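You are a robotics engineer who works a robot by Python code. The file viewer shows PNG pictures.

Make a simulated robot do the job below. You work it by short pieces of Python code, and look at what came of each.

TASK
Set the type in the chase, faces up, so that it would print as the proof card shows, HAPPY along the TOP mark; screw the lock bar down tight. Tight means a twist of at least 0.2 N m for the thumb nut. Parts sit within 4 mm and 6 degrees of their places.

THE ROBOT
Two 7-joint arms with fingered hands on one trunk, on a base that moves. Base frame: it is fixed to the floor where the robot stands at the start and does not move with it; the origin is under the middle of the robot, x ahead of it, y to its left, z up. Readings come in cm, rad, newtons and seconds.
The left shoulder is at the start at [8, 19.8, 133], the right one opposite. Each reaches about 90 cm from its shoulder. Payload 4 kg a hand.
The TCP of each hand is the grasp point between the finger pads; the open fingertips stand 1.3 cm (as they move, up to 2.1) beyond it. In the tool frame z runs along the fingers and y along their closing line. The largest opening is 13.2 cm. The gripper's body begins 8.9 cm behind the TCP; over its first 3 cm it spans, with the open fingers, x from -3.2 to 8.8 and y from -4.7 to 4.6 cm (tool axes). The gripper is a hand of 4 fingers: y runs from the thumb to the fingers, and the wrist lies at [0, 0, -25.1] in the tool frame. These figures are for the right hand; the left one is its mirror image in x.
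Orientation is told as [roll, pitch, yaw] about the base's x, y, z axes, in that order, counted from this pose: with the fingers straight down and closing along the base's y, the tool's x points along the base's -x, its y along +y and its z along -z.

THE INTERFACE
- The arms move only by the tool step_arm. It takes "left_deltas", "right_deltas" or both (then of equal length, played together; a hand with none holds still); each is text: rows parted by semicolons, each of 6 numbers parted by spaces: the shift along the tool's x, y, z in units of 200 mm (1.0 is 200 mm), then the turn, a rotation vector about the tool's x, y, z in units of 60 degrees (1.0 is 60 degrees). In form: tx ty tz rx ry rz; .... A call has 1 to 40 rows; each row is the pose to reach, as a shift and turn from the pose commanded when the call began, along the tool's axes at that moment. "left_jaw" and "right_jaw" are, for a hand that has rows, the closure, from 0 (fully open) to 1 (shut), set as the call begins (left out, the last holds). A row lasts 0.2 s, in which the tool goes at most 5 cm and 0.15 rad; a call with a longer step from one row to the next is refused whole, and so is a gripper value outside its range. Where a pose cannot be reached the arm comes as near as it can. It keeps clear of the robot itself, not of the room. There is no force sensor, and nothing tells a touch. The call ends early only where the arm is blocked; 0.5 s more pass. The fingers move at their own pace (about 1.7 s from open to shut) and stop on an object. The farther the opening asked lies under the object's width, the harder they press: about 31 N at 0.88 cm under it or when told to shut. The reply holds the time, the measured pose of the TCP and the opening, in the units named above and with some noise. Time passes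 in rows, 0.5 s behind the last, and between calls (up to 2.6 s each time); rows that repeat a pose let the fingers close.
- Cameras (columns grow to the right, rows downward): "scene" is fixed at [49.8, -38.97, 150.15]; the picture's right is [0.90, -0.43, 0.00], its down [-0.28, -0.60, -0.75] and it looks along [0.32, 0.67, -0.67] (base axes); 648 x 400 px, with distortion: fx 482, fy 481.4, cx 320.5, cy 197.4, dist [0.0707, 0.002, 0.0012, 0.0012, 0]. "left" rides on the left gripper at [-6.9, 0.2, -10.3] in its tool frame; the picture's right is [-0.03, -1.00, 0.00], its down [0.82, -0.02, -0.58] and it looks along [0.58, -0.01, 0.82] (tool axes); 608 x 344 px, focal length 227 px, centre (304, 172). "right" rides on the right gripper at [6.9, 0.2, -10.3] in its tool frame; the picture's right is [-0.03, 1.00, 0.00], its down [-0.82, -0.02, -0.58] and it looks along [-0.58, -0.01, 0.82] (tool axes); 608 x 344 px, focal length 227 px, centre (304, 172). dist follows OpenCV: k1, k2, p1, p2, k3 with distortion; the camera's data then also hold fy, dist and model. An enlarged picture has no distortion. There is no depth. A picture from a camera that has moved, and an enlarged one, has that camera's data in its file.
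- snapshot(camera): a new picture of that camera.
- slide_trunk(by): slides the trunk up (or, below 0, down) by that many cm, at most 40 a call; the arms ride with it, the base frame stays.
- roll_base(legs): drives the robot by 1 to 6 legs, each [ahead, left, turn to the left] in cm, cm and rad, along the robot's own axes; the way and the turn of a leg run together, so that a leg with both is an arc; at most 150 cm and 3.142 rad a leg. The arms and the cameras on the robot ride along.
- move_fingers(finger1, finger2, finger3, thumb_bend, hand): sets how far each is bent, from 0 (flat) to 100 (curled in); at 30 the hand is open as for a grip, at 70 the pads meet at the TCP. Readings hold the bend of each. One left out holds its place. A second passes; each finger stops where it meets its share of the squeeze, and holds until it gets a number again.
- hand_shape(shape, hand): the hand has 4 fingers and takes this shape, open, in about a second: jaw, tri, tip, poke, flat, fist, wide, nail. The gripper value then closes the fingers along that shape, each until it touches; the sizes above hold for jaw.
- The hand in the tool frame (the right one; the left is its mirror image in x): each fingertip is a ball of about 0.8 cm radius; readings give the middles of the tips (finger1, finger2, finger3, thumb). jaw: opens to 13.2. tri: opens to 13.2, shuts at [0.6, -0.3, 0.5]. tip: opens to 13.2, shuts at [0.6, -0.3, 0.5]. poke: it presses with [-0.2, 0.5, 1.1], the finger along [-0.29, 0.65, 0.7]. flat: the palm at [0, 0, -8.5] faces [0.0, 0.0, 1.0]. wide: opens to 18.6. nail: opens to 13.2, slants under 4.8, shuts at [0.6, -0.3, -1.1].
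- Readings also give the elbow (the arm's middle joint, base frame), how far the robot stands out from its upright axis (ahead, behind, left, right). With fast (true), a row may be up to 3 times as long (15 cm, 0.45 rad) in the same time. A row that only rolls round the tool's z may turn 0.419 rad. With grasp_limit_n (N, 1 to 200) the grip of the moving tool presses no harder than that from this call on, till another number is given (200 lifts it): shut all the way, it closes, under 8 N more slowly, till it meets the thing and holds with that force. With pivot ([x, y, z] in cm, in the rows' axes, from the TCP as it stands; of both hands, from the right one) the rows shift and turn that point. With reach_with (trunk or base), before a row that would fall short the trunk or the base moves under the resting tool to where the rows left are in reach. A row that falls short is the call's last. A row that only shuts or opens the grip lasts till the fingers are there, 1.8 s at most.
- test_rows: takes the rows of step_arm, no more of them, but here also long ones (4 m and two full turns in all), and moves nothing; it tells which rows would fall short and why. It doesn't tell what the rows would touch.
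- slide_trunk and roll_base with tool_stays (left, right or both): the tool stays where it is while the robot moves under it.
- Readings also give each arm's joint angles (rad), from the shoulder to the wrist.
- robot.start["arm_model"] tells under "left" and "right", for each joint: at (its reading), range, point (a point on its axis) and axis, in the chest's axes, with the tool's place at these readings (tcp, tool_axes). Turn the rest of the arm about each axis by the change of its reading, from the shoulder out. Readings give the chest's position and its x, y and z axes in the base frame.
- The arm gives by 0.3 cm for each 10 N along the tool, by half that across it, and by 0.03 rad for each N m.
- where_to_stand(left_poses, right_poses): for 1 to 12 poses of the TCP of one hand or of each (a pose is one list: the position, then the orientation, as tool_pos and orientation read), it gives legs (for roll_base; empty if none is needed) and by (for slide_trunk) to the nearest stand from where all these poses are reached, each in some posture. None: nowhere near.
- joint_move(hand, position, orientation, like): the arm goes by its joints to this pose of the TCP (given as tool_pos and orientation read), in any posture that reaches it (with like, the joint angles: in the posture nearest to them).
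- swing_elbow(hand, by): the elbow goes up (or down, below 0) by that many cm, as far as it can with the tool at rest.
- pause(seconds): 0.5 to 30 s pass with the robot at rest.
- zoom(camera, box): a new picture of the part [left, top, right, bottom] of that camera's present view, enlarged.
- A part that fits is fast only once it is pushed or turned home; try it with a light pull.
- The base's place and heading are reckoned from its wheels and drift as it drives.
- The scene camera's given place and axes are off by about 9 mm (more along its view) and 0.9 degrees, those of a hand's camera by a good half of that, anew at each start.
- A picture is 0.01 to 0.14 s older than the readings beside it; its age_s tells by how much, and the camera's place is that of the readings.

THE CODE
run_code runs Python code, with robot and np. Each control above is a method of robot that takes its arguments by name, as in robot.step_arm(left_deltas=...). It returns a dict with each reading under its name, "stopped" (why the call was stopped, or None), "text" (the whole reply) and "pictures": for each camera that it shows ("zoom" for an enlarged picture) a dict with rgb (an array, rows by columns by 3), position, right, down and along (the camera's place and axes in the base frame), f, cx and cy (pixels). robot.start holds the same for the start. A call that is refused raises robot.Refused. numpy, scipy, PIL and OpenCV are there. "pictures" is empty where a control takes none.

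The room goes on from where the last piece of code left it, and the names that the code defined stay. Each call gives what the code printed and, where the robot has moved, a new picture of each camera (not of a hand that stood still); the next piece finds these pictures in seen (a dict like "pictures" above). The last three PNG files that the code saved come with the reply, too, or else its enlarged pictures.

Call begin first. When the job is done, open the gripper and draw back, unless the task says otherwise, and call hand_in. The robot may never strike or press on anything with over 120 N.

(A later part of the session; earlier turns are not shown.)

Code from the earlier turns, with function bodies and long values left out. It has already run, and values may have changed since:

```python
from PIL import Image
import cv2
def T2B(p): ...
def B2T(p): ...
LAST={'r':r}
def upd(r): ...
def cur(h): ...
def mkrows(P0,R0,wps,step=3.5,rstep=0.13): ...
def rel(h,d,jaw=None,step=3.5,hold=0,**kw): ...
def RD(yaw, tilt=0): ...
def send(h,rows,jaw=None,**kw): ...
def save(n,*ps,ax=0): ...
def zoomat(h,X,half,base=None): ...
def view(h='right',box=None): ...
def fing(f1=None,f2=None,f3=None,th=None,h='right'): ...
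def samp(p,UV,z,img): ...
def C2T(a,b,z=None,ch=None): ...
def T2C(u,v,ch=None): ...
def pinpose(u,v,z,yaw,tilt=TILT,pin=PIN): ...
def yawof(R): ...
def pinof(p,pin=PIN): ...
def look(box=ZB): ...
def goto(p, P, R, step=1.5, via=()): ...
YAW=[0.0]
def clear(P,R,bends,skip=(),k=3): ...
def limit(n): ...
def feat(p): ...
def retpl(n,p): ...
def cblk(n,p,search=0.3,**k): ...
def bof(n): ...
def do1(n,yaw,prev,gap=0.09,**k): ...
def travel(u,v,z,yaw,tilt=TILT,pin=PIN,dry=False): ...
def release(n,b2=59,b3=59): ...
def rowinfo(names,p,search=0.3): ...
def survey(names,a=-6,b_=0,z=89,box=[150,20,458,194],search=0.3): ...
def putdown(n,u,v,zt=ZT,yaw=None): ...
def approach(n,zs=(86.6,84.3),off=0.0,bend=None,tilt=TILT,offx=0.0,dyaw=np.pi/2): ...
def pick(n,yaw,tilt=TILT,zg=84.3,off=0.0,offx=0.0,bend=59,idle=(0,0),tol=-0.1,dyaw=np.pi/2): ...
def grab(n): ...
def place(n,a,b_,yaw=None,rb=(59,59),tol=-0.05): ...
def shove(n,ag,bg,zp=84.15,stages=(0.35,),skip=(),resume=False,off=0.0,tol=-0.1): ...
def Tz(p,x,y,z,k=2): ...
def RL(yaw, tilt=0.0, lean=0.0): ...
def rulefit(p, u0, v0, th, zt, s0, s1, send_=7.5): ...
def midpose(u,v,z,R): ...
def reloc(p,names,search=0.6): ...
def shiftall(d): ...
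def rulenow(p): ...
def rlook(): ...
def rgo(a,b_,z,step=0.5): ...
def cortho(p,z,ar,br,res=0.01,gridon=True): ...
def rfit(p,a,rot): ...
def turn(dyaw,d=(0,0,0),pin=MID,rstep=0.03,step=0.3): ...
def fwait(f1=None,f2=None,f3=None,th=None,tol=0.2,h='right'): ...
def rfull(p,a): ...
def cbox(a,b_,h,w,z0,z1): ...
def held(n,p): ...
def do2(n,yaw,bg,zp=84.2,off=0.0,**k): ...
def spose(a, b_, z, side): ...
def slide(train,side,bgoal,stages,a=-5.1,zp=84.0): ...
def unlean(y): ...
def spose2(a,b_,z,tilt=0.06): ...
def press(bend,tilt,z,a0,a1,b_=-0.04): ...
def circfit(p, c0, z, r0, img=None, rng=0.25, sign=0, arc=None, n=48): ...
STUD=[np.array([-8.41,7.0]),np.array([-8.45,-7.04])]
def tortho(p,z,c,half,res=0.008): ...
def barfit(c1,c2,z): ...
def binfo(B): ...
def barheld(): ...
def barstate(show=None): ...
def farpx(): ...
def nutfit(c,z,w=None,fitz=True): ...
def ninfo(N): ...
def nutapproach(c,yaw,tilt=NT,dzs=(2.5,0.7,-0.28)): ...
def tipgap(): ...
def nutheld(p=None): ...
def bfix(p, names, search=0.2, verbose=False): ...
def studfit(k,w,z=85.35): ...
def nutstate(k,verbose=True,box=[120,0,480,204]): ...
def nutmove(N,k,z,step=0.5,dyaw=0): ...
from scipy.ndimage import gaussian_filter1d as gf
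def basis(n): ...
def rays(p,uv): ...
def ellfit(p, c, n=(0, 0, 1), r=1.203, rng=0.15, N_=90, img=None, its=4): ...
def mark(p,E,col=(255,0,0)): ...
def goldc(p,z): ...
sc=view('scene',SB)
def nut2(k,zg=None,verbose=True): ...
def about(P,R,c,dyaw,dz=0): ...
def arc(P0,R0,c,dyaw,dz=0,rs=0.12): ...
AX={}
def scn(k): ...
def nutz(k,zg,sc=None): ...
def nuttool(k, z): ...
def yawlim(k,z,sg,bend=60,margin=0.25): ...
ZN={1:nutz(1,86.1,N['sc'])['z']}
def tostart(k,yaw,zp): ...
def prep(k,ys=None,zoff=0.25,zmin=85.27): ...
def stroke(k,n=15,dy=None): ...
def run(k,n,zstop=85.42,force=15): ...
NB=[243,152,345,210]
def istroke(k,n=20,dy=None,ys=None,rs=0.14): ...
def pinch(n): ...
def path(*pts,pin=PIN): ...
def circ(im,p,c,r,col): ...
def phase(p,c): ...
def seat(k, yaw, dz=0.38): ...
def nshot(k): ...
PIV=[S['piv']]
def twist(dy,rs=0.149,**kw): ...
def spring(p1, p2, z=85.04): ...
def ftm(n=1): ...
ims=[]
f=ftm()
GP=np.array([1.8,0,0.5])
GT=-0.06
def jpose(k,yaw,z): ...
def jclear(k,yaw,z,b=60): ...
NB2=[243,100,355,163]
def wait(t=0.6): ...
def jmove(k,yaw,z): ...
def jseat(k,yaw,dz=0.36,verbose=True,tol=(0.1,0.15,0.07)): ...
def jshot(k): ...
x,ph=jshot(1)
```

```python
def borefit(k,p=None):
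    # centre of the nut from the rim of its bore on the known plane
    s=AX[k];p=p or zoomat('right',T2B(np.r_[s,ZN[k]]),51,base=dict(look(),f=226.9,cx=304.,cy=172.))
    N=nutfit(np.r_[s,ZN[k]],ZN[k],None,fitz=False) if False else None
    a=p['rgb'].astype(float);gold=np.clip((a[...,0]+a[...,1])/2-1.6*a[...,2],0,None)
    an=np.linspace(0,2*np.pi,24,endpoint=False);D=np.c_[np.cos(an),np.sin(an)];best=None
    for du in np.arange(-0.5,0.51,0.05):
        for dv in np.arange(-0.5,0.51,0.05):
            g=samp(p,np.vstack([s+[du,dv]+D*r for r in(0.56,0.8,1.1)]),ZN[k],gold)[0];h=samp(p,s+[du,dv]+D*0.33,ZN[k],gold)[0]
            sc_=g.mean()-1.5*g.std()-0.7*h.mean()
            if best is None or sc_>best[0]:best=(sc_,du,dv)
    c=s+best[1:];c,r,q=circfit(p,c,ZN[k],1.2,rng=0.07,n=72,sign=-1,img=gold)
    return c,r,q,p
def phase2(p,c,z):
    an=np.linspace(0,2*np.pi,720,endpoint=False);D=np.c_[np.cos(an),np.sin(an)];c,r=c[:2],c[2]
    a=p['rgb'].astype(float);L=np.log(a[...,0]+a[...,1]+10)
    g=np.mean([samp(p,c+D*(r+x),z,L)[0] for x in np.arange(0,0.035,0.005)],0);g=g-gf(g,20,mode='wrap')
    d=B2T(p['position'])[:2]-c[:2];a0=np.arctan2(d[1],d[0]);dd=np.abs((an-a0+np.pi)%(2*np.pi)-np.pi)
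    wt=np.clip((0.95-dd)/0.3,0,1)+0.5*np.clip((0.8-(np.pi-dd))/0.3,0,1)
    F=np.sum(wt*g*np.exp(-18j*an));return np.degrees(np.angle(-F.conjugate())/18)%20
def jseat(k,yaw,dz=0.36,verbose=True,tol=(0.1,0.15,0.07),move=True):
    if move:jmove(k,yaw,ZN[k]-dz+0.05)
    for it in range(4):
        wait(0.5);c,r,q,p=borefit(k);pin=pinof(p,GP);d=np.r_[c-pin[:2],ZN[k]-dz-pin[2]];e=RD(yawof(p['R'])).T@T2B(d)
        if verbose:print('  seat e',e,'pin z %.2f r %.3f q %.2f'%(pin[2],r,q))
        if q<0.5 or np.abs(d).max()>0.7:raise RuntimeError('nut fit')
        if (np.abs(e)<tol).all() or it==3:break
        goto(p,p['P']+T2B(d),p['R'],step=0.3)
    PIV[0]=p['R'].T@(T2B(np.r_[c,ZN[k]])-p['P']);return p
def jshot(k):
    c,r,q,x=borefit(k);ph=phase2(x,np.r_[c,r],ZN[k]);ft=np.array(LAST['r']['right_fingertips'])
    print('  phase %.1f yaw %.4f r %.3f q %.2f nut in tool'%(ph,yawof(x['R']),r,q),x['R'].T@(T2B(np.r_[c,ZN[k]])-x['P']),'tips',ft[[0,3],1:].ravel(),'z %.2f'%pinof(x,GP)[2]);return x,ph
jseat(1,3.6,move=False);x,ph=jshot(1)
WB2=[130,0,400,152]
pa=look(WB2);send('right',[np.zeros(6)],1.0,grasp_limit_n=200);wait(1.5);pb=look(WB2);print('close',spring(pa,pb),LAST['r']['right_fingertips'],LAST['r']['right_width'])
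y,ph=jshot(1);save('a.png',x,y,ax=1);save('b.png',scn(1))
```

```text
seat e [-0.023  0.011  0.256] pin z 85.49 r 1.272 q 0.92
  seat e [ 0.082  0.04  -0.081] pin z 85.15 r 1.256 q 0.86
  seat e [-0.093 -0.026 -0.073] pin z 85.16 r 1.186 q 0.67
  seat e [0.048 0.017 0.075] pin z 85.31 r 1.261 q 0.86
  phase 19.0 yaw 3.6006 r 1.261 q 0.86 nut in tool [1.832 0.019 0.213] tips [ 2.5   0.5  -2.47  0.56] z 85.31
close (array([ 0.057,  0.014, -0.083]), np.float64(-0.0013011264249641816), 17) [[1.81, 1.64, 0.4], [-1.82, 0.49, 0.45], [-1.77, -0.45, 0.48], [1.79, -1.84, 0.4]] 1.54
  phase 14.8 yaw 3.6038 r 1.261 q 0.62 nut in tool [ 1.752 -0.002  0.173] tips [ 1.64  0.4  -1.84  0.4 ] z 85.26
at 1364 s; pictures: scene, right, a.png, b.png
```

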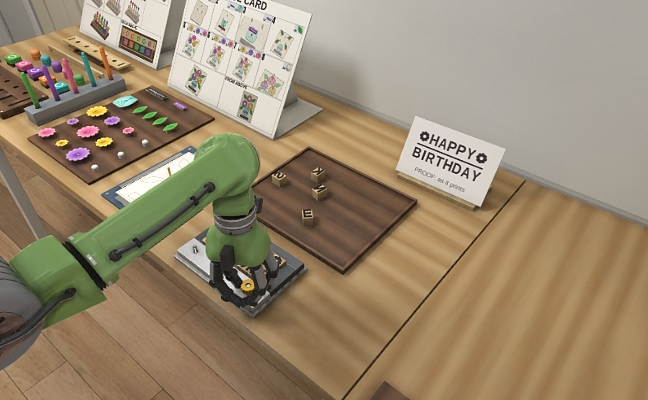

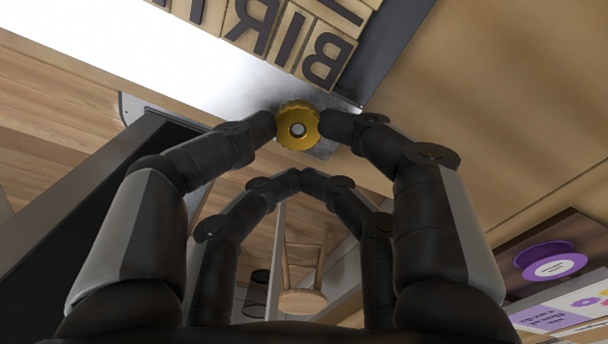

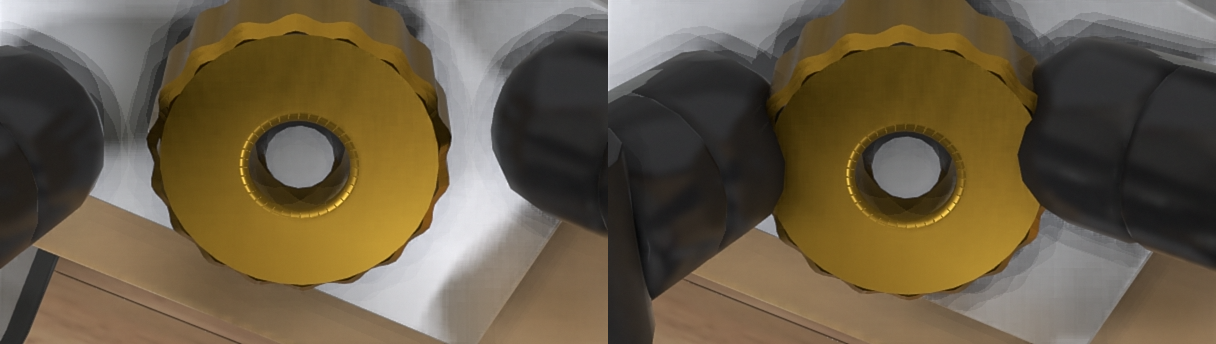

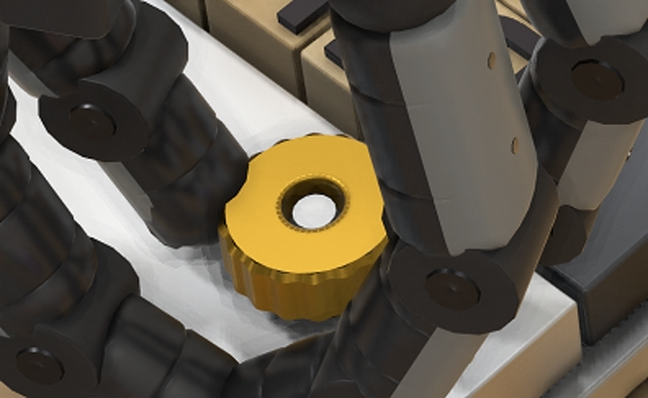

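```python
def jtwist(dy,rs=0.07,dz=0):
    P0,R0=cur('right');ft=np.array(LAST['r']['right_fingertips']);piv=PIV[0].copy()
    w=arc(P0,R0,P0+R0@piv,dy+0.04,dz,rs=rs);w+=arc(*w[-1],P0+R0@piv,-0.04,0,rs=0.02)
    r=send('right',mkrows(P0,R0,w,5,rs+0.001));YAW[0]+=dy;return r
def spring(p1,p2,z=85.04):
    g1=cv2.cvtColor(p1['rgb'],cv2.COLOR_RGB2GRAY);g2=cv2.cvtColor(p2['rgb'],cv2.COLOR_RGB2GRAY)
    pts=cv2.goodFeaturesToTrack(g1,600,0.02,5).reshape(-1,2)
    cam=B2T(p1['position']);Rr=rays(p1,pts+0.5);X=cam+Rr*((z-cam[2])/Rr[:,2])[:,None];ab=np.array([T2C(x[0],x[1]) for x in X])
    m=(ab[:,0]>-6.1)&(ab[:,0]<0)&(np.abs(ab[:,1])<7.6);pts=pts[m];X=X[m]
    q,st_,_=cv2.calcOpticalFlowPyrLK(g1,g2,pts.astype(np.float32),None,winSize=(15,15),maxLevel=3);ok=st_.ravel()==1
    Rr=rays(p1,q[ok]+0.5);Y=cam+Rr*((z-cam[2])/Rr[:,2])[:,None];X=X[ok,:2];Y=Y[:,:2]
    M,inl=cv2.estimateAffinePartial2D(Y-cam[:2],X-cam[:2],method=cv2.RANSAC,ransacReprojThreshold=0.02)
    sc=np.hypot(M[0,0],M[1,0]);return np.r_[M[:,2],(cam[2]-z)*(sc-1)],round(float(np.arctan2(M[1,0],M[0,0])),4),int(inl.sum())
def scstate(k):
    Z=nutz(k,ZN[k]);ph=phase(Z['sc'],np.r_[C2T(*STUD[k]),ZN[k]])[0];print('  scene z %.3f lat %.3f q %.2f phase %.1f'%(Z['z'],Z['lat'],Z['q'],ph));return Z
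scstate(1)
jtwist(-0.5);wait(0.8);print(LAST['r']['right_fingertips']);WB3=[130,0,480,198]
pa=look(WB3);x=view('right',NB2);send('right',[np.zeros(6)],0.74);wait(1);pb=look(WB3);print('release',spring(pa,pb),LAST['r']['right_fingertips'])
y=view('right',NB2)
jmove(1,3.6,ZN[1]-0.36);wait();Z=scstate(1);save('a.png',x,y,ax=1);save('b.png',Z['sc'])
```

```text
scene z 85.600 lat -0.028 q 0.87 phase 6.4
[[1.78, 1.49, 0.4], [-1.82, 0.49, 0.45], [-1.77, -0.45, 0.48], [1.76, -1.59, 0.26]]
release (array([-0.563,  0.052, -0.034]), -0.0071, 44) [[1.79, 2.43, 0.51], [-1.81, 2.5, 0.52], [-1.82, -2.53, 0.55], [1.76, -2.53, 0.63]]
  scene z 85.605 lat -0.036 q 0.93 phase 18.7
at 1372 s; pictures: scene, right, a.png, b.png
```

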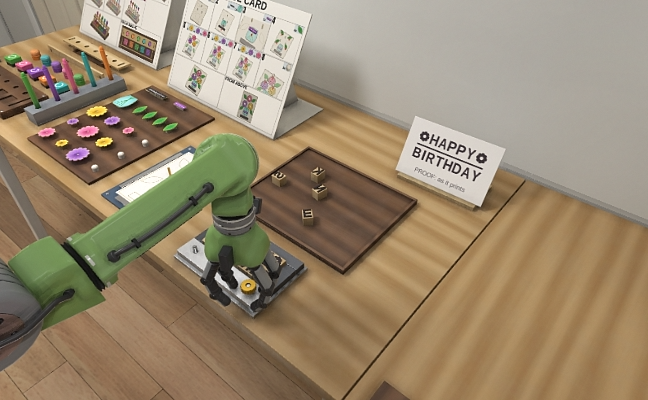

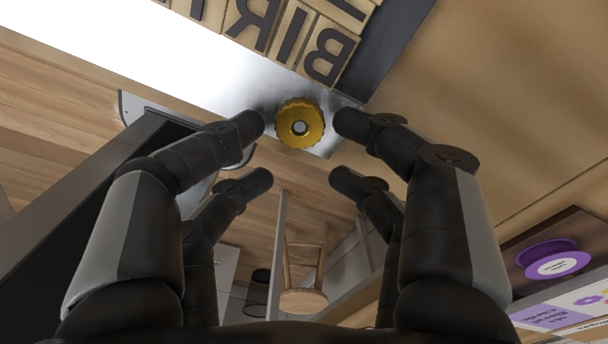

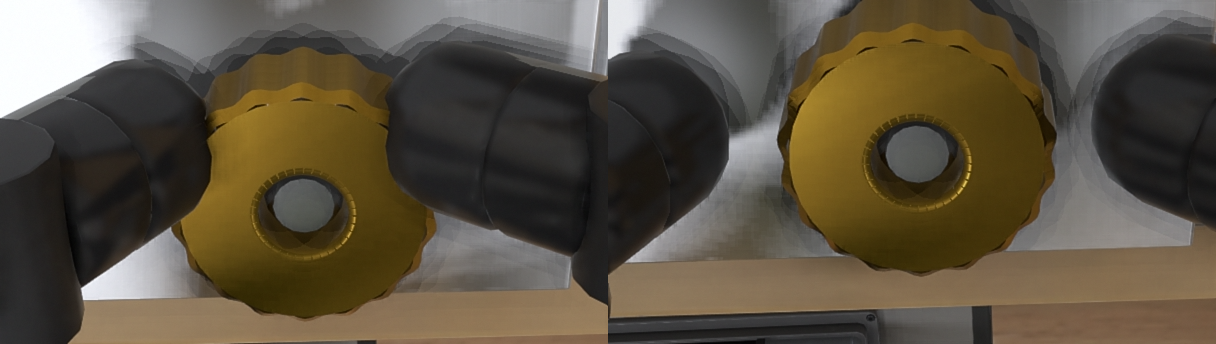

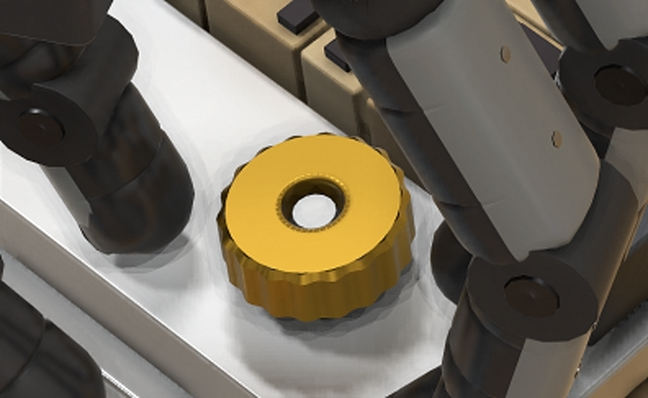

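```python
jmove(1,3.75,88.5);wait();Z=scstate(1);save('b.png',Z['sc'])
p=look([100,10,480,225]);print(bfix(p,['H2','A1','P2','B','I','R','T','F1'],verbose=True))
save('a.png',p)
```

```text
scene z 85.597 lat -0.038 q 0.92 phase 18.8
(array([0., 0., 0.]), 0)
at 1374 s; pictures: scene, right, b.png, a.png
```

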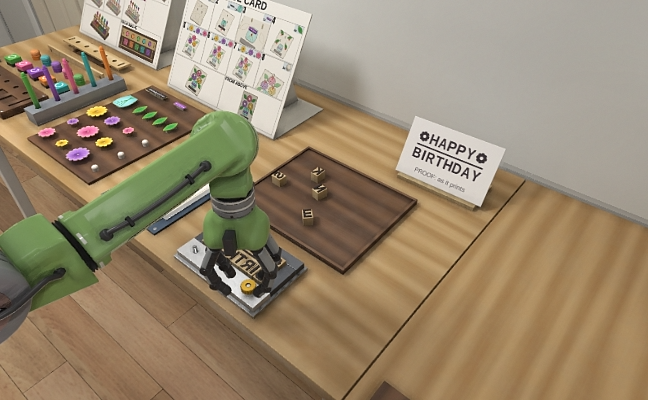

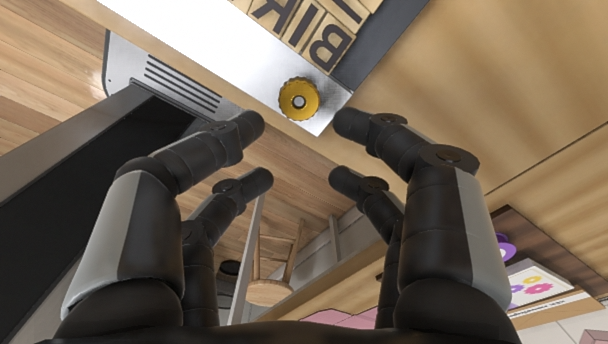

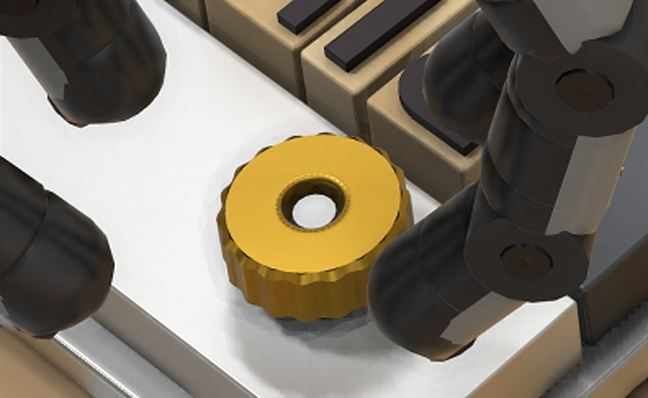

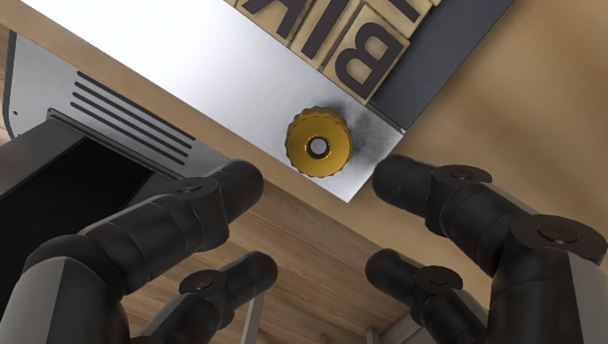

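```python
jmove(1,3.75,92);wait();Z=scstate(1);Z=scstate(1)
import glob,os
fs_=sorted(glob.glob('*_zoom.png'),key=lambda f:int(f.split('_')[0]));print(len(fs_),fs_[-3:])
hist=[]
for f in fs_[-330:]:
    im=Image.open(f)
    if im.size==(648,Z['sc']['rgb'].shape[0]) and int(f.split('_')[0])>2150:
        q=dict(Z['sc'],rgb=np.array(im.convert('RGB')));z=nutz(1,85.6,q);hist.append((f,round(z['z'],3),round(z['q'],2),round(phase(q,np.r_[C2T(*STUD[1]),z['z']])[0],1)))
for h in hist:print(h)
save('b.png',Z['sc'])
```

```text
Traceback (most recent call last):
  File "code156", line 1, in <module>
    jmove(1,3.75,92);wait();Z=scstate(1);Z=scstate(1)
    ~~~~~^^^^^^^^^^^
  File "code152", line 8, in jmove
    if r['stopped'] or np.linalg.norm(cur('right')[0]-w[-1][0])>0.5:raise RuntimeError('short')
                                                                    ^^^^^^^^^^^^^^^^^^^^^^^^^^^
RuntimeError: short
at 1374 s; pictures: scene, right
```

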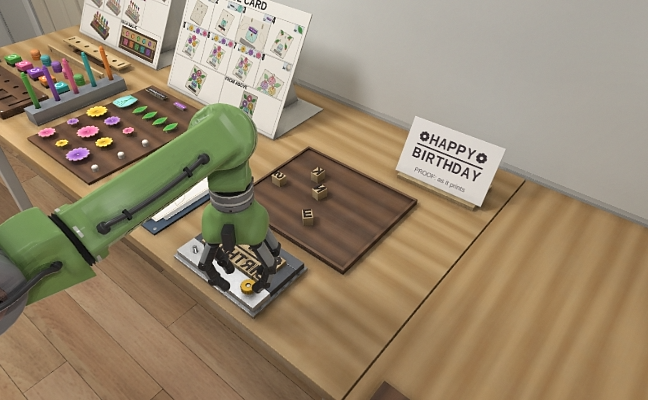

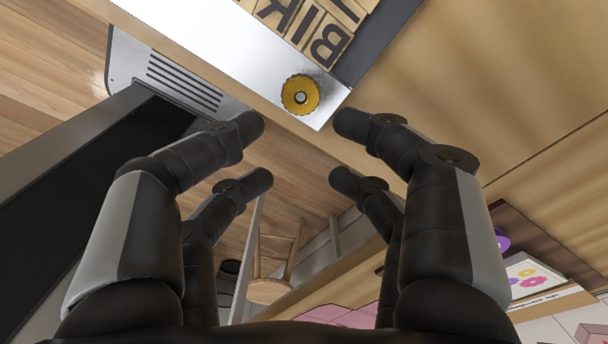

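```python
print('\n'.join(l for l in LAST['r']['text'].split('\n') if not l.startswith('left')))
print(travel(68,-14,90,3.3,0.05,GP,dry=True))
```

```text
t: 1374.4
right_tool_pos: [61.72, 10.58, 90.13]
right_orientation: [0.001, -0.063, -2.096]
right_width: 3.32
right_shape: jaw
right_bend: [59.0, 60.0, 60.0, 60.0]
right_fingertips: [[1.79, 2.43, 0.51], [-1.81, 2.5, 0.52], [-1.82, -2.53, 0.55], [1.76, -2.53, 0.63]]
right_joint angles: [0.063, -0.963, 1.618, 1.061, 2.327, 2.199, -3.028]
right_elbow: [33.75, 0.76, 114.67]
right hand out of reach, approached as far as the arm can: row 3 (row 3: joint 3, 7 at its end (1 is at the shoulder); short by 0.8 cm and 0.0 rad)
right joints allow a turn about the tool's z of: [6.283, 0.0]
trunk travel left (down, up): [-76.0, 8.0]
robot x, y, heading: [18.66, 15.52, 0.434]
stands out: [45.8, 27.5, 63.1, 29.0]
chest position: [18.99, 15.81, 135.17]
chest axes: [[0.9077, 0.4197, -0.0003], [-0.4197, 0.9077, -0.0008], [-0.0001, 0.0008, 1.0]]
every row is in reach
at 1374 s; pictures: scene
```

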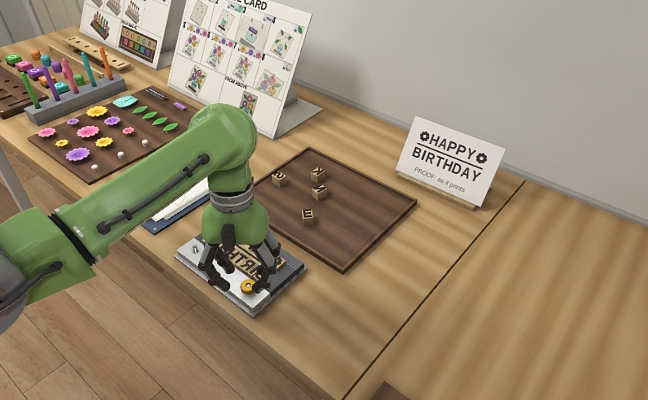

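```python
travel(68,-14,90,3.3,0.05,GP);wait();Z=scstate(1);Z=scstate(1)
import glob,os
fs_=sorted(glob.glob('*_zoom.png'),key=lambda f:int(f.split('_')[0]));print(len(fs_),fs_[-3:])
hist=[]
for f in fs_[-330:]:
    im=Image.open(f)
    if im.size==(648,Z['sc']['rgb'].shape[0]) and int(f.split('_')[0])>2150:
        q=dict(Z['sc'],rgb=np.array(im.convert('RGB')));z=nutz(1,85.6,q);hist.append((f,round(z['z'],3),round(z['q'],2),round(phase(q,np.r_[C2T(*STUD[1]),z['z']])[0],1)))
for h in hist:print(h)
save('b.png',Z['sc'])
p=look([100,10,480,225]);print(bfix(p,['H2','A1','P2','B','I','R','T','F1'],verbose=True))
```

```text
scene z 85.602 lat -0.037 q 0.90 phase 18.6
  scene z 85.603 lat -0.038 q 0.91 phase 18.6
0 []
   H2 0.92 [-0.036  0.045  0.114]
   A1 0.97 [-0.049  0.061  0.464]
   P2 0.98 [-0.052  0.082  0.502]
   B 0.82 [-0.042 -0.004  0.086]
   I 0.96 [-0.053 -0.108  2.093]
   R 0.82 [-0.065 -0.181  0.559]
   T 0.33 [  0.096   0.238 -16.759]
   F1 0.95 [-0.09   0.138  0.511]
(array([-0.052,  0.061,  0.502]), 5)
at 1376 s; pictures: scene, right, b.png
```

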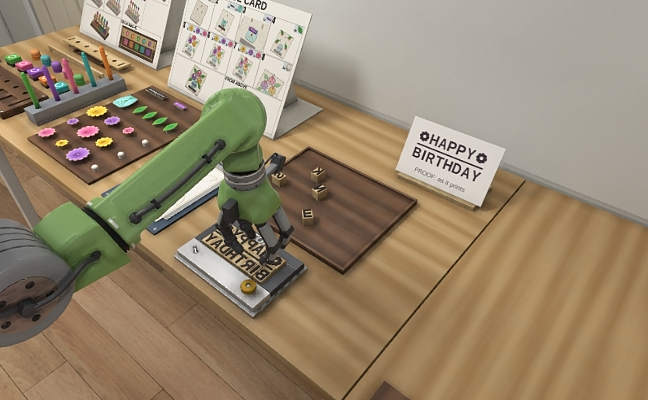

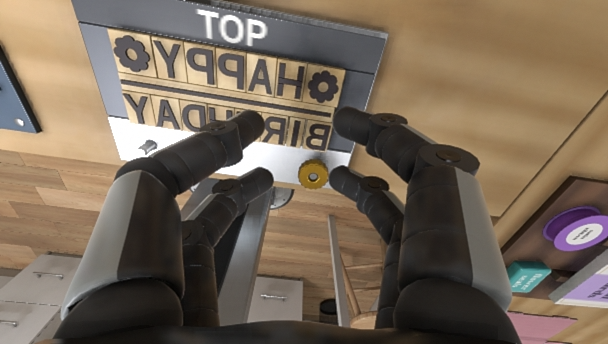

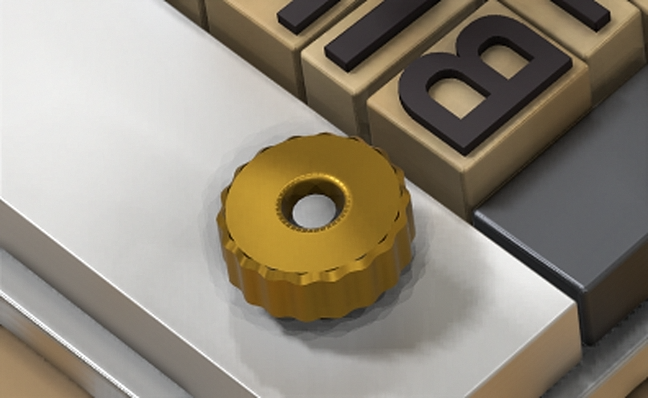

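```python
ZN[1]=85.59
def borefit(k,p=None):
    s=AX[k];p=p or zoomat('right',T2B(np.r_[s,ZN[k]]),51,base=dict(look(),f=226.9,cx=304.,cy=172.))
    a=p['rgb'].astype(float);gold=np.clip((a[...,0]+a[...,1])/2-1.6*a[...,2],0,None);bl=a[...,2]
    an=np.linspace(0,2*np.pi,24,endpoint=False);D=np.c_[np.cos(an),np.sin(an)];best=None
    for du in np.arange(-0.7,0.71,0.04):
        for dv in np.arange(-0.7,0.71,0.04):
            c=s+[du,dv];sc_=samp(p,np.vstack([c+D*0.25,c+D*0.12]),85.37,bl)[0].mean()-samp(p,np.vstack([c+D*0.36,c+D*0.6]),85.37,bl)[0].mean()
            if best is None or sc_>best[0]:best=(sc_,du,dv)
    c,r,q=circfit(p,s+best[1:],85.37,0.3,rng=0.07,n=48,sign=-1,img=bl)
    return c,r,q,p
def scph(k):
    sc=scn(k);c=np.r_[C2T(*STUD[k]),ZN[k]];return phase(sc,c)[0],sc
def tighten(k,y0=3.45,dy=-0.25,dz=0.42,yv=3.65,rs=0.07,bias=0.0):
    p=jseat(k,y0,dz,tol=(0.07,0.15,0.07),verbose=False);print(' pivot',PIV[0],'z %.2f'%pinof(p,GP)[2])
    send('right',[np.zeros(6)],1.0,grasp_limit_n=200);wait(1.2);f0=np.array(LAST['r']['right_fingertips'])[[0,3],1:].ravel()
    jtwist(dy,rs);wait(0.8);f1=np.array(LAST['r']['right_fingertips'])[[0,3],1:].ravel()
    pa=look(WB3);x=view('right',NB2);send('right',[np.zeros(6)],0.74);wait(1);pb=look(WB3);y=view('right',NB2);sp=spring(pa,pb)
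    jmove(k,yv,ZN[k]-dz+0.1);wait(0.3);ph,sc=scph(k)
    print(' tips',f0,f1,'spring',sp,'twist %.2f Nm'%(-sp[1]/0.03),'phase %.1f'%ph);return x,y,sc
travel(*AX[1],88,3.45,GT,GP);travel(*AX[1],86.8,3.45,GT,GP)
x,y,sc=tighten(1);save('a.png',x,y,ax=1);save('b.png',sc)
```

```text
pivot [ 1.831 -0.008 -0.015] z 85.08
Traceback (most recent call last):
  File "code159", line 22, in <module>
    x,y,sc=tighten(1);save('a.png',x,y,ax=1);save('b.png',sc)
           ~~~~~~~^^^
  File "code159", line 19, in tighten
    jmove(k,yv,ZN[k]-dz+0.1);wait(0.3);ph,sc=scph(k)
                             ~~~~^^^^^
  File "code152", line 2, in wait
    def wait(t=0.6):upd(robot.pause(seconds=t))
                        ~~~~~~~~~~~^^^^^^^^^^^
Refused: 0.3 is not a number from 0.5 to 30
at 1390 s; pictures: scene, right, 2521_zoom.png, 2524_zoom.png, 2525_zoom.png
```

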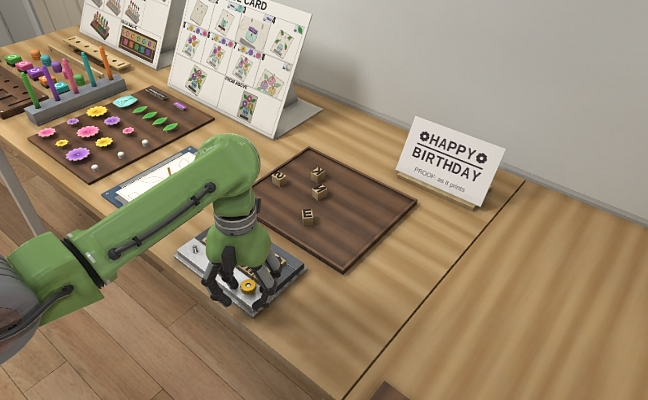

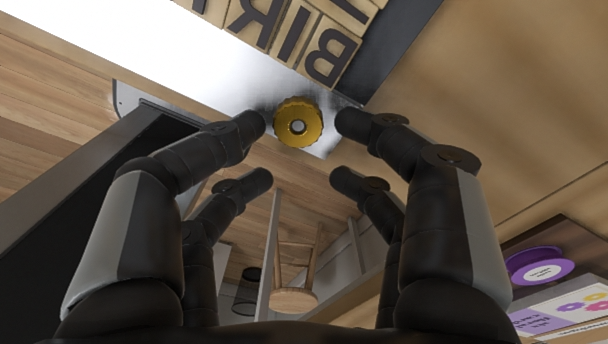

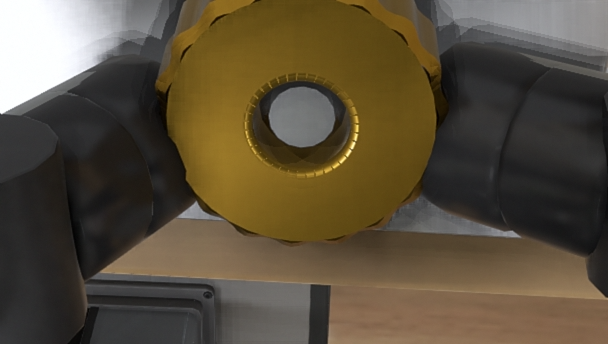

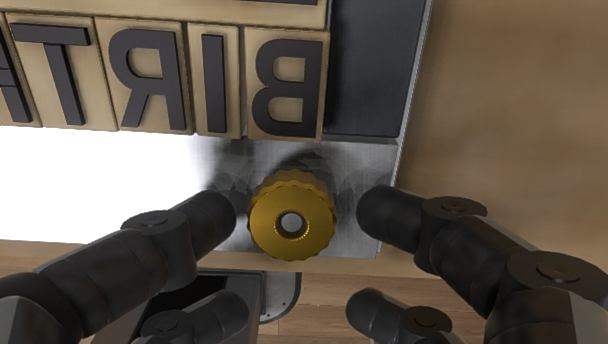

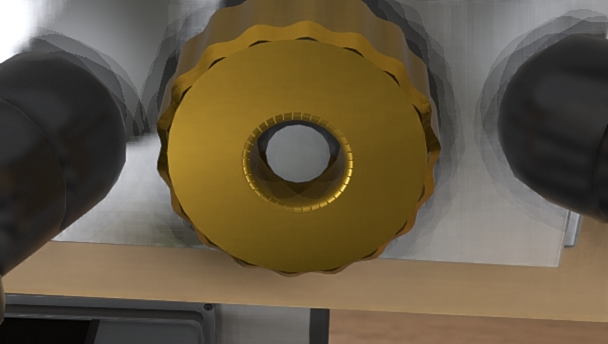

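```python
def wait(t=0.6):upd(robot.pause(seconds=max(0.5,t)))
print(scph(1)[0])
x,y,sc=tighten(1);save('a.png',x,y,ax=1);save('b.png',sc)
```

```text
17.920596608625015
 pivot [ 1.764 -0.078  0.097] z 85.19
 tips [ 1.67  0.41 -1.77  0.38] [ 1.52  0.48 -1.6   0.41] spring (array([ 0.422, -0.044,  0.146]), 0.0023, 51) twist -0.08 Nm phase 14.3
at 1401 s; pictures: scene, a.png, b.png
```

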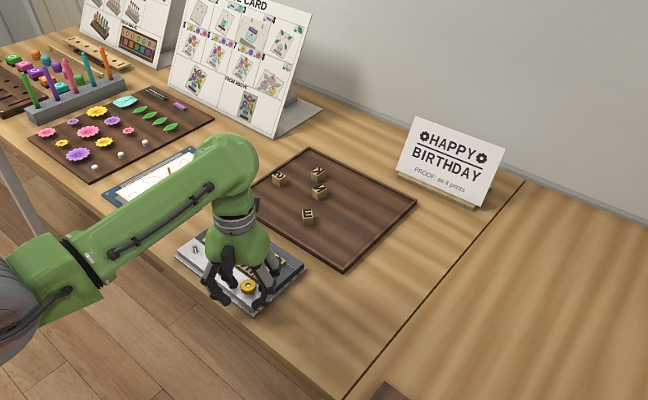

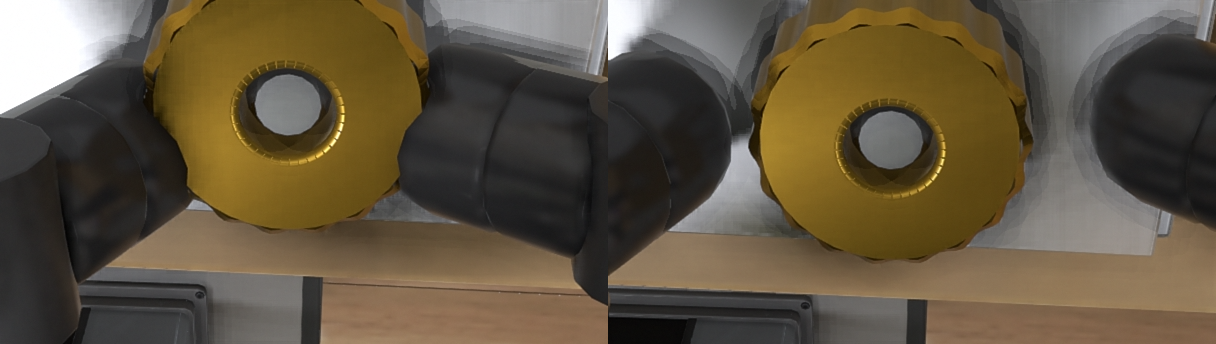

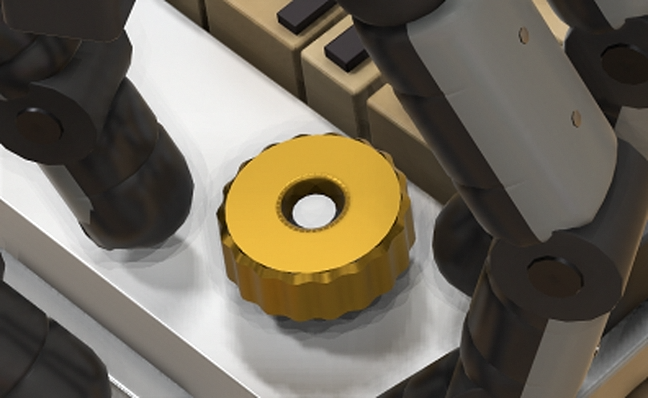

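```python
def probe(k,y0=3.25,dy=-0.08,dz=0.42,close=None,open_=None):
    p=jseat(k,y0,dz,tol=(0.07,0.15,0.07),verbose=False);p0=look(WB3)
    send('right',[np.zeros(6)],1.0,grasp_limit_n=200);wait(1.2);p1=look(WB3);f0=np.array(LAST['r']['right_fingertips'])[[0,3],1:].ravel()
    P0,R0=cur('right');send('right',mkrows(P0,R0,arc(P0,R0,P0+R0@PIV[0],dy,0,rs=0.02),5,0.03));wait(0.8)
    pa=look(WB3);wait(1.5);pa2=look(WB3);send('right',[np.zeros(6)],0.74);wait(1);pb=look(WB3)
    print(' pivot',PIV[0],'tips',f0);print('   close',spring(p0,p1),'\n   twist',spring(p1,pa),'\n   hold',spring(pa,pa2),'\n   release',spring(pa2,pb))
for i in range(2):probe(1)
jmove(1,3.65,ZN[1]-0.3);wait();print(scph(1)[0])
```

```text
pivot [ 1.709 -0.016  0.097] tips [ 1.58  0.38 -1.67  0.41]
   close (array([ 0.111, -0.014, -0.059]), 0.0002, 53) 
   twist (array([ 0.205, -0.428, -0.047]), -0.077, 33) 
   hold (array([-0.003,  0.002, -0.001]), -0.0004, 43) 
   release (array([-0.359, -0.018, -0.023]), -0.0054, 35)
 pivot [ 1.793 -0.024  0.013] tips [ 1.63  0.37 -1.71  0.41]
   close (array([ 0.053,  0.001, -0.063]), -0.0019, 46) 
   twist (array([-0.035, -0.412, -0.029]), -0.0798, 42) 
   hold (array([ 0.015, -0.003, -0.001]), 0.0004, 45) 
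   release (array([-0.001,  0.043,  0.102]), 0.004, 41)
14.322667384607904
at 1430 s; pictures: scene, 2603_zoom.png, 2606_zoom.png, 2609_zoom.png
```

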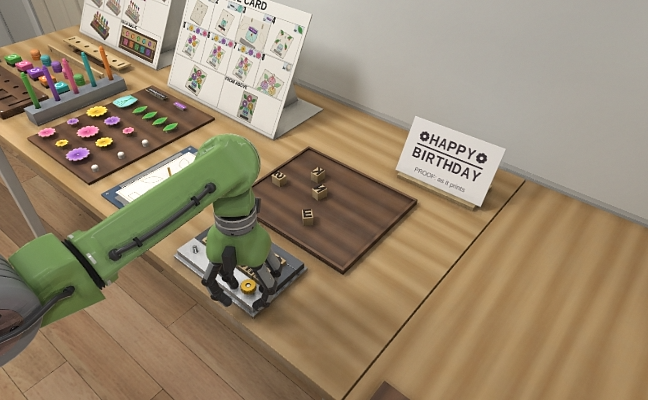

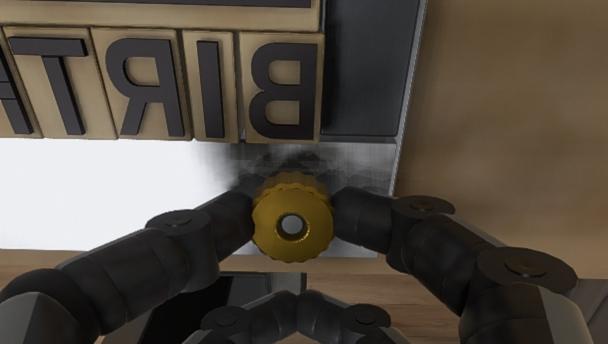

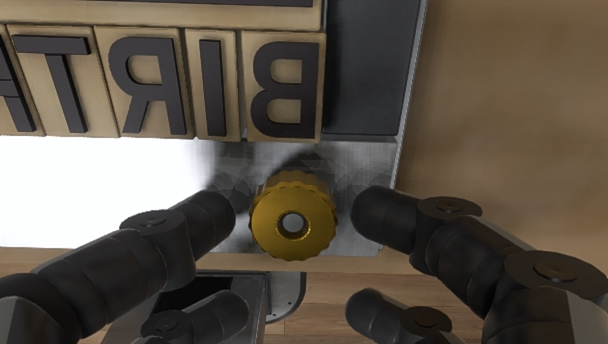

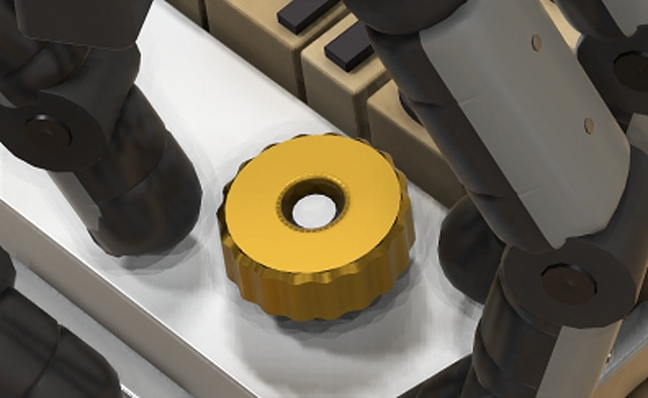

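```python
k=1
p=jseat(1,3.5,0.48,tol=(0.06,0.15,0.07),verbose=False);p0=look(WB3)
send('right',[np.zeros(6)],1.0,grasp_limit_n=200);wait(1.2);p1=look(WB3);print('close',spring(p0,p1),PIV[0],LAST['r']['right_fingertips'])
ims=[scn(1)];cmd=0;prev=p1;tot=np.zeros(3)
for i in range(4):
    rel('right',[0,0,0.2],step=0.1);cmd+=0.2;wait(0.8);pa=look(WB3);sp=spring(prev,pa);tot+=sp[0];prev=pa
    Z=nutz(1,ZN[1]);ims.append(Z['sc']);ft=np.array(LAST['r']['right_fingertips'])[[0,3],1:].ravel()
    print('cmd %.1f'%cmd,'moved',tot,'pin z %.2f'%pinof(pa,GP)[2],'tips',ft,'nut z %.3f'%Z['z'])
    if tot[2]>0.35 or Z['z']>85.66:break
send('right',[np.zeros(6)],0.74);wait(1);pb=look(WB3);print('release',spring(prev,pb),'pin z %.2f'%pinof(pb,GP)[2])
save('a.png',np.concatenate([i['rgb'][60:340,90:440] for i in ims],1))
```

```text
close (array([-0.014,  0.05 , -0.069]), 0.0032, 44) [ 1.833  0.042 -0.035] [[1.79, 1.67, 0.38], [-1.8, 0.45, 0.34], [-1.76, -0.43, 0.43], [1.85, -1.61, 0.4]]
cmd 0.2 moved [-0.011  0.007  0.044] pin z 85.17 tips [ 1.67  0.38 -1.61  0.4 ] nut z 85.597
cmd 0.4 moved [-0.013  0.004  0.081] pin z 85.22 tips [ 1.67  0.38 -1.61  0.4 ] nut z 85.586
cmd 0.6 moved [-0.015 -0.046  0.152] pin z 85.32 tips [ 1.67  0.38 -1.74  0.35] nut z 85.578
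cmd 0.8 moved [ 0.001 -0.046  0.338] pin z 85.57 tips [ 1.67  0.38 -1.74  0.35] nut z 85.611
release (array([ 0.005, -0.024,  0.543]), -0.0046, 32) pin z 85.92
at 1445 s; pictures: scene, right, a.png
```

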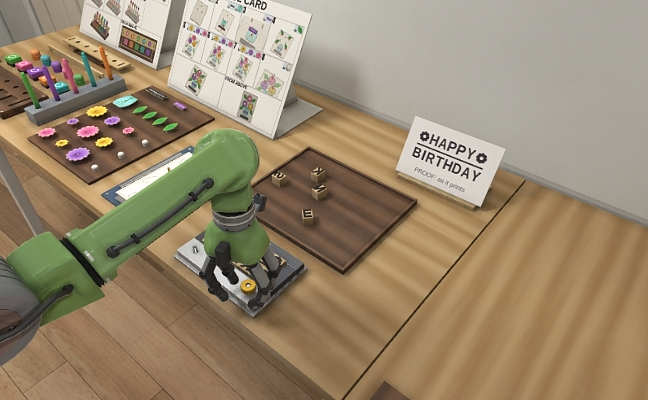

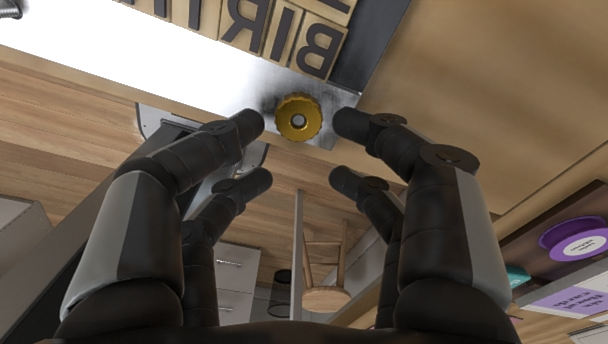

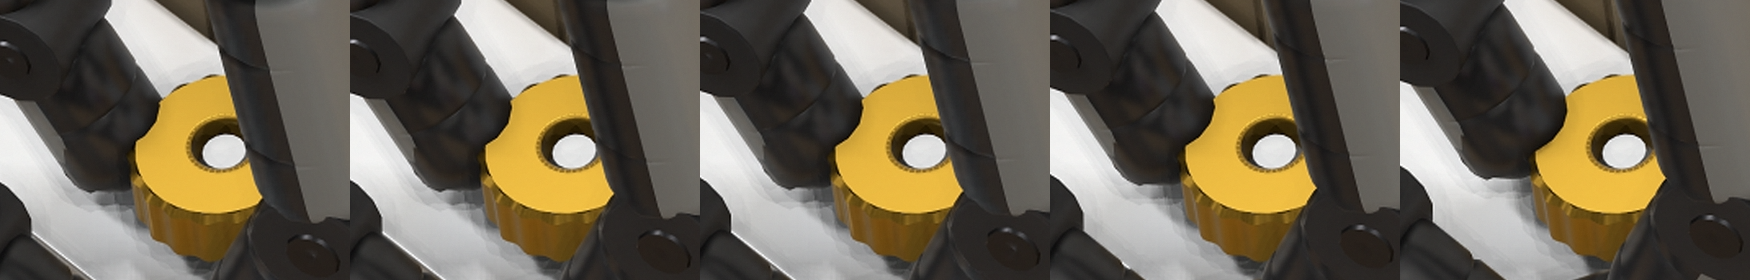

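```python
def tips():
    f=np.array(LAST['r']['right_fingertips'])[[0,3]];return 'y %.2f %.2f gap %.2f z %.2f %.2f'%(f[0,1],f[1,1],f[0,1]-f[1,1],f[0,2],f[1,2])
def toolmove(d,step=0.15):
    P0,R0=cur('right');R=RD(yawof(R0));rel('right',R@np.array(d,float),step=step)
p=jseat(1,3.45,0.48,tol=(0.06,0.15,0.07),verbose=False);p0=look(WB3);ph0=scph(1)[0]
send('right',[np.zeros(6)],1.0,grasp_limit_n=200);wait(1.2);p1=look(WB3);print('close',spring(p0,p1),PIV[0],tips())
ims=[view('right',NB2)];prev=p1;tot=np.zeros(3);cmd=0
for dy in (0.5,-0.5,-0.5,0.5):
    toolmove([0,dy,0]);cmd+=dy;wait(1.0);pa=look(WB3);sp=spring(prev,pa);tot+=sp[0];prev=pa
    Z=nutz(1,ZN[1]);print('cmd %.1f'%cmd,'moved',RD(3.45).T@T2B(tot),tips(),'lat %.3f q %.2f'%(Z['lat'],Z['q']));ims.append(view('right',NB2))
save('a.png',np.concatenate([ims[0]['rgb'],ims[1]['rgb']],1),np.concatenate([ims[3]['rgb'],ims[4]['rgb']],1))
```

```text
close (array([-0.007,  0.028, -0.039]), -0.0015, 48) [ 1.762 -0.062  0.058] y 1.62 -1.70 gap 3.32 z 0.41 0.36
cmd 0.5 moved [-0.013  0.061 -0.018] y 1.48 -1.91 gap 3.39 z 0.40 0.50 lat -0.037 q 0.80
cmd 0.0 moved [-0.023  0.031 -0.019] y 1.58 -1.79 gap 3.37 z 0.44 0.41 lat -0.034 q 0.74
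cmd -0.5 moved [-0.014 -0.12  -0.033] y 1.81 -1.58 gap 3.39 z 0.53 0.39 lat -0.039 q 0.80
cmd 0.0 moved [-0.032 -0.043 -0.059] y 1.72 -1.65 gap 3.37 z 0.51 0.47 lat -0.035 q 0.83
at 1459 s; pictures: scene, right, a.png
```

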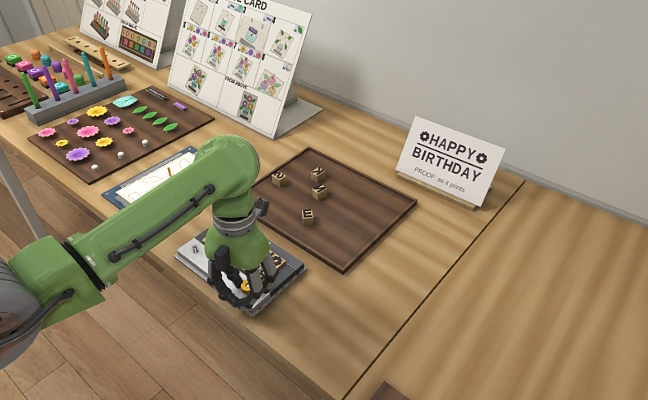

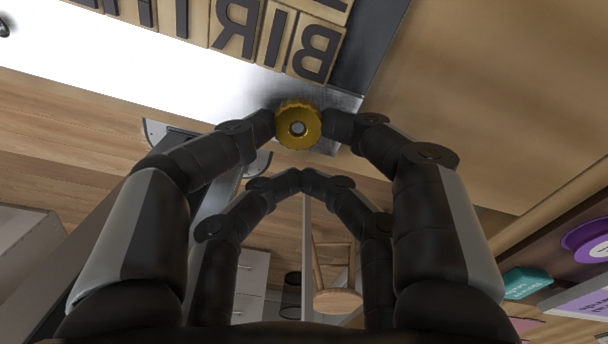

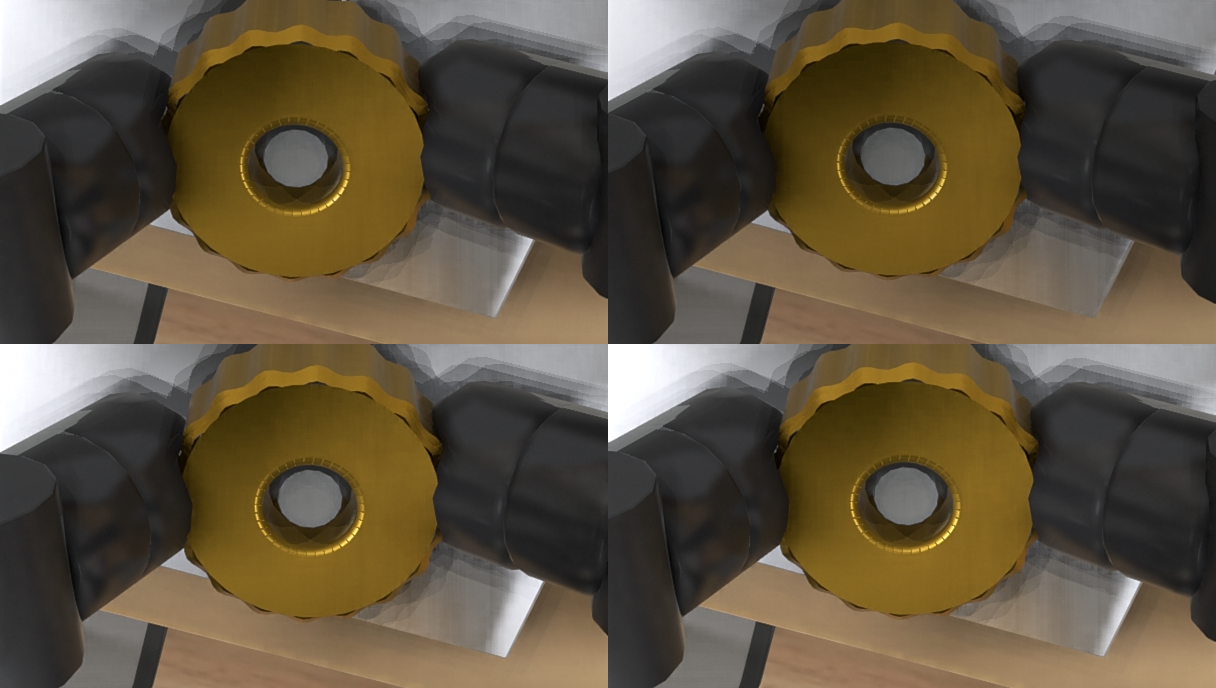

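```python
def lagtest(n=5,dy=-0.03):
    out=[];prev=look(WB3)
    for i in range(n):
        P0,R0=cur('right');r=send('right',mkrows(P0,R0,arc(P0,R0,P0+R0@PIV[0],dy,0,rs=0.031),5,0.04));YAW[0]+=dy
        pa=look(WB3);wait(1.0);pb=look(WB3);a=spring(prev,pa);b=spring(pa,pb);prev=pb
        print('  step',a,'then',b,'age',pa['age_s']);out.append([a[1],b[1]])
    print(' mean',np.mean(out,0));return prev
pa=lagtest();print(tips());send('right',[np.zeros(6)],0.74);wait(1);print('release',spring(pa,look(WB3)))
lagtest()
jmove(1,3.65,ZN[1]-0.3);wait();print(ph0,scph(1)[0]);save('b.png',scn(1))
```

```text
step (array([ 0.035, -0.152, -0.034]), -0.0259, 33) then (array([-0.003,  0.004,  0.005]), 0.0004, 73) age 0.119
  step (array([ 0.049, -0.139, -0.001]), -0.0286, 57) then (array([-0.01 , -0.017,  0.031]), 0.0004, 19) age 0.091
  step (array([-0.008, -0.15 , -0.024]), -0.0296, 18) then (array([ 0.   , -0.014, -0.013]), -0.0033, 63) age 0.096
  step (array([ 0.016, -0.149, -0.032]), -0.0281, 54) then (array([-0.001, -0.002,  0.006]), 0.0004, 50) age 0.101
  step (array([ 0.017, -0.166,  0.015]), -0.0298, 57) then (array([ 0.002,  0.004, -0.006]), 0.0011, 48) age 0.106
 mean [-0.028 -0.   ]
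y 1.72 -1.65 gap 3.37 z 0.51 0.47
release (array([-0.012, -0.087,  0.041]), -0.0159, 51)
  step (array([ 0.029, -0.126, -0.01 ]), -0.0231, 71) then (array([ 0.017,  0.001, -0.011]), -0.003, 54) age 0.104
  step (array([-0.032, -0.173,  0.033]), -0.0231, 63) then (array([-0.002, -0.024, -0.019]), -0.0049, 69) age 0.108
  step (array([ 0.042, -0.108, -0.007]), -0.0234, 47) then (array([-0.005, -0.083, -0.001]), -0.0112, 62) age 0.096
  step (array([ 0.019, -0.122,  0.011]), -0.0269, 40) then (array([-0.018,  0.013,  0.041]), 0.0008, 49) age 0.117
  step (array([-0.047, -0.21 , -0.019]), -0.0273, 47) then (array([ 0.039, -0.028, -0.038]), -0.0041, 65) age 0.106
 mean [-0.025 -0.004]
13.221309182175137 8.562361702843038
at 1480 s; pictures: scene, right, b.png
```

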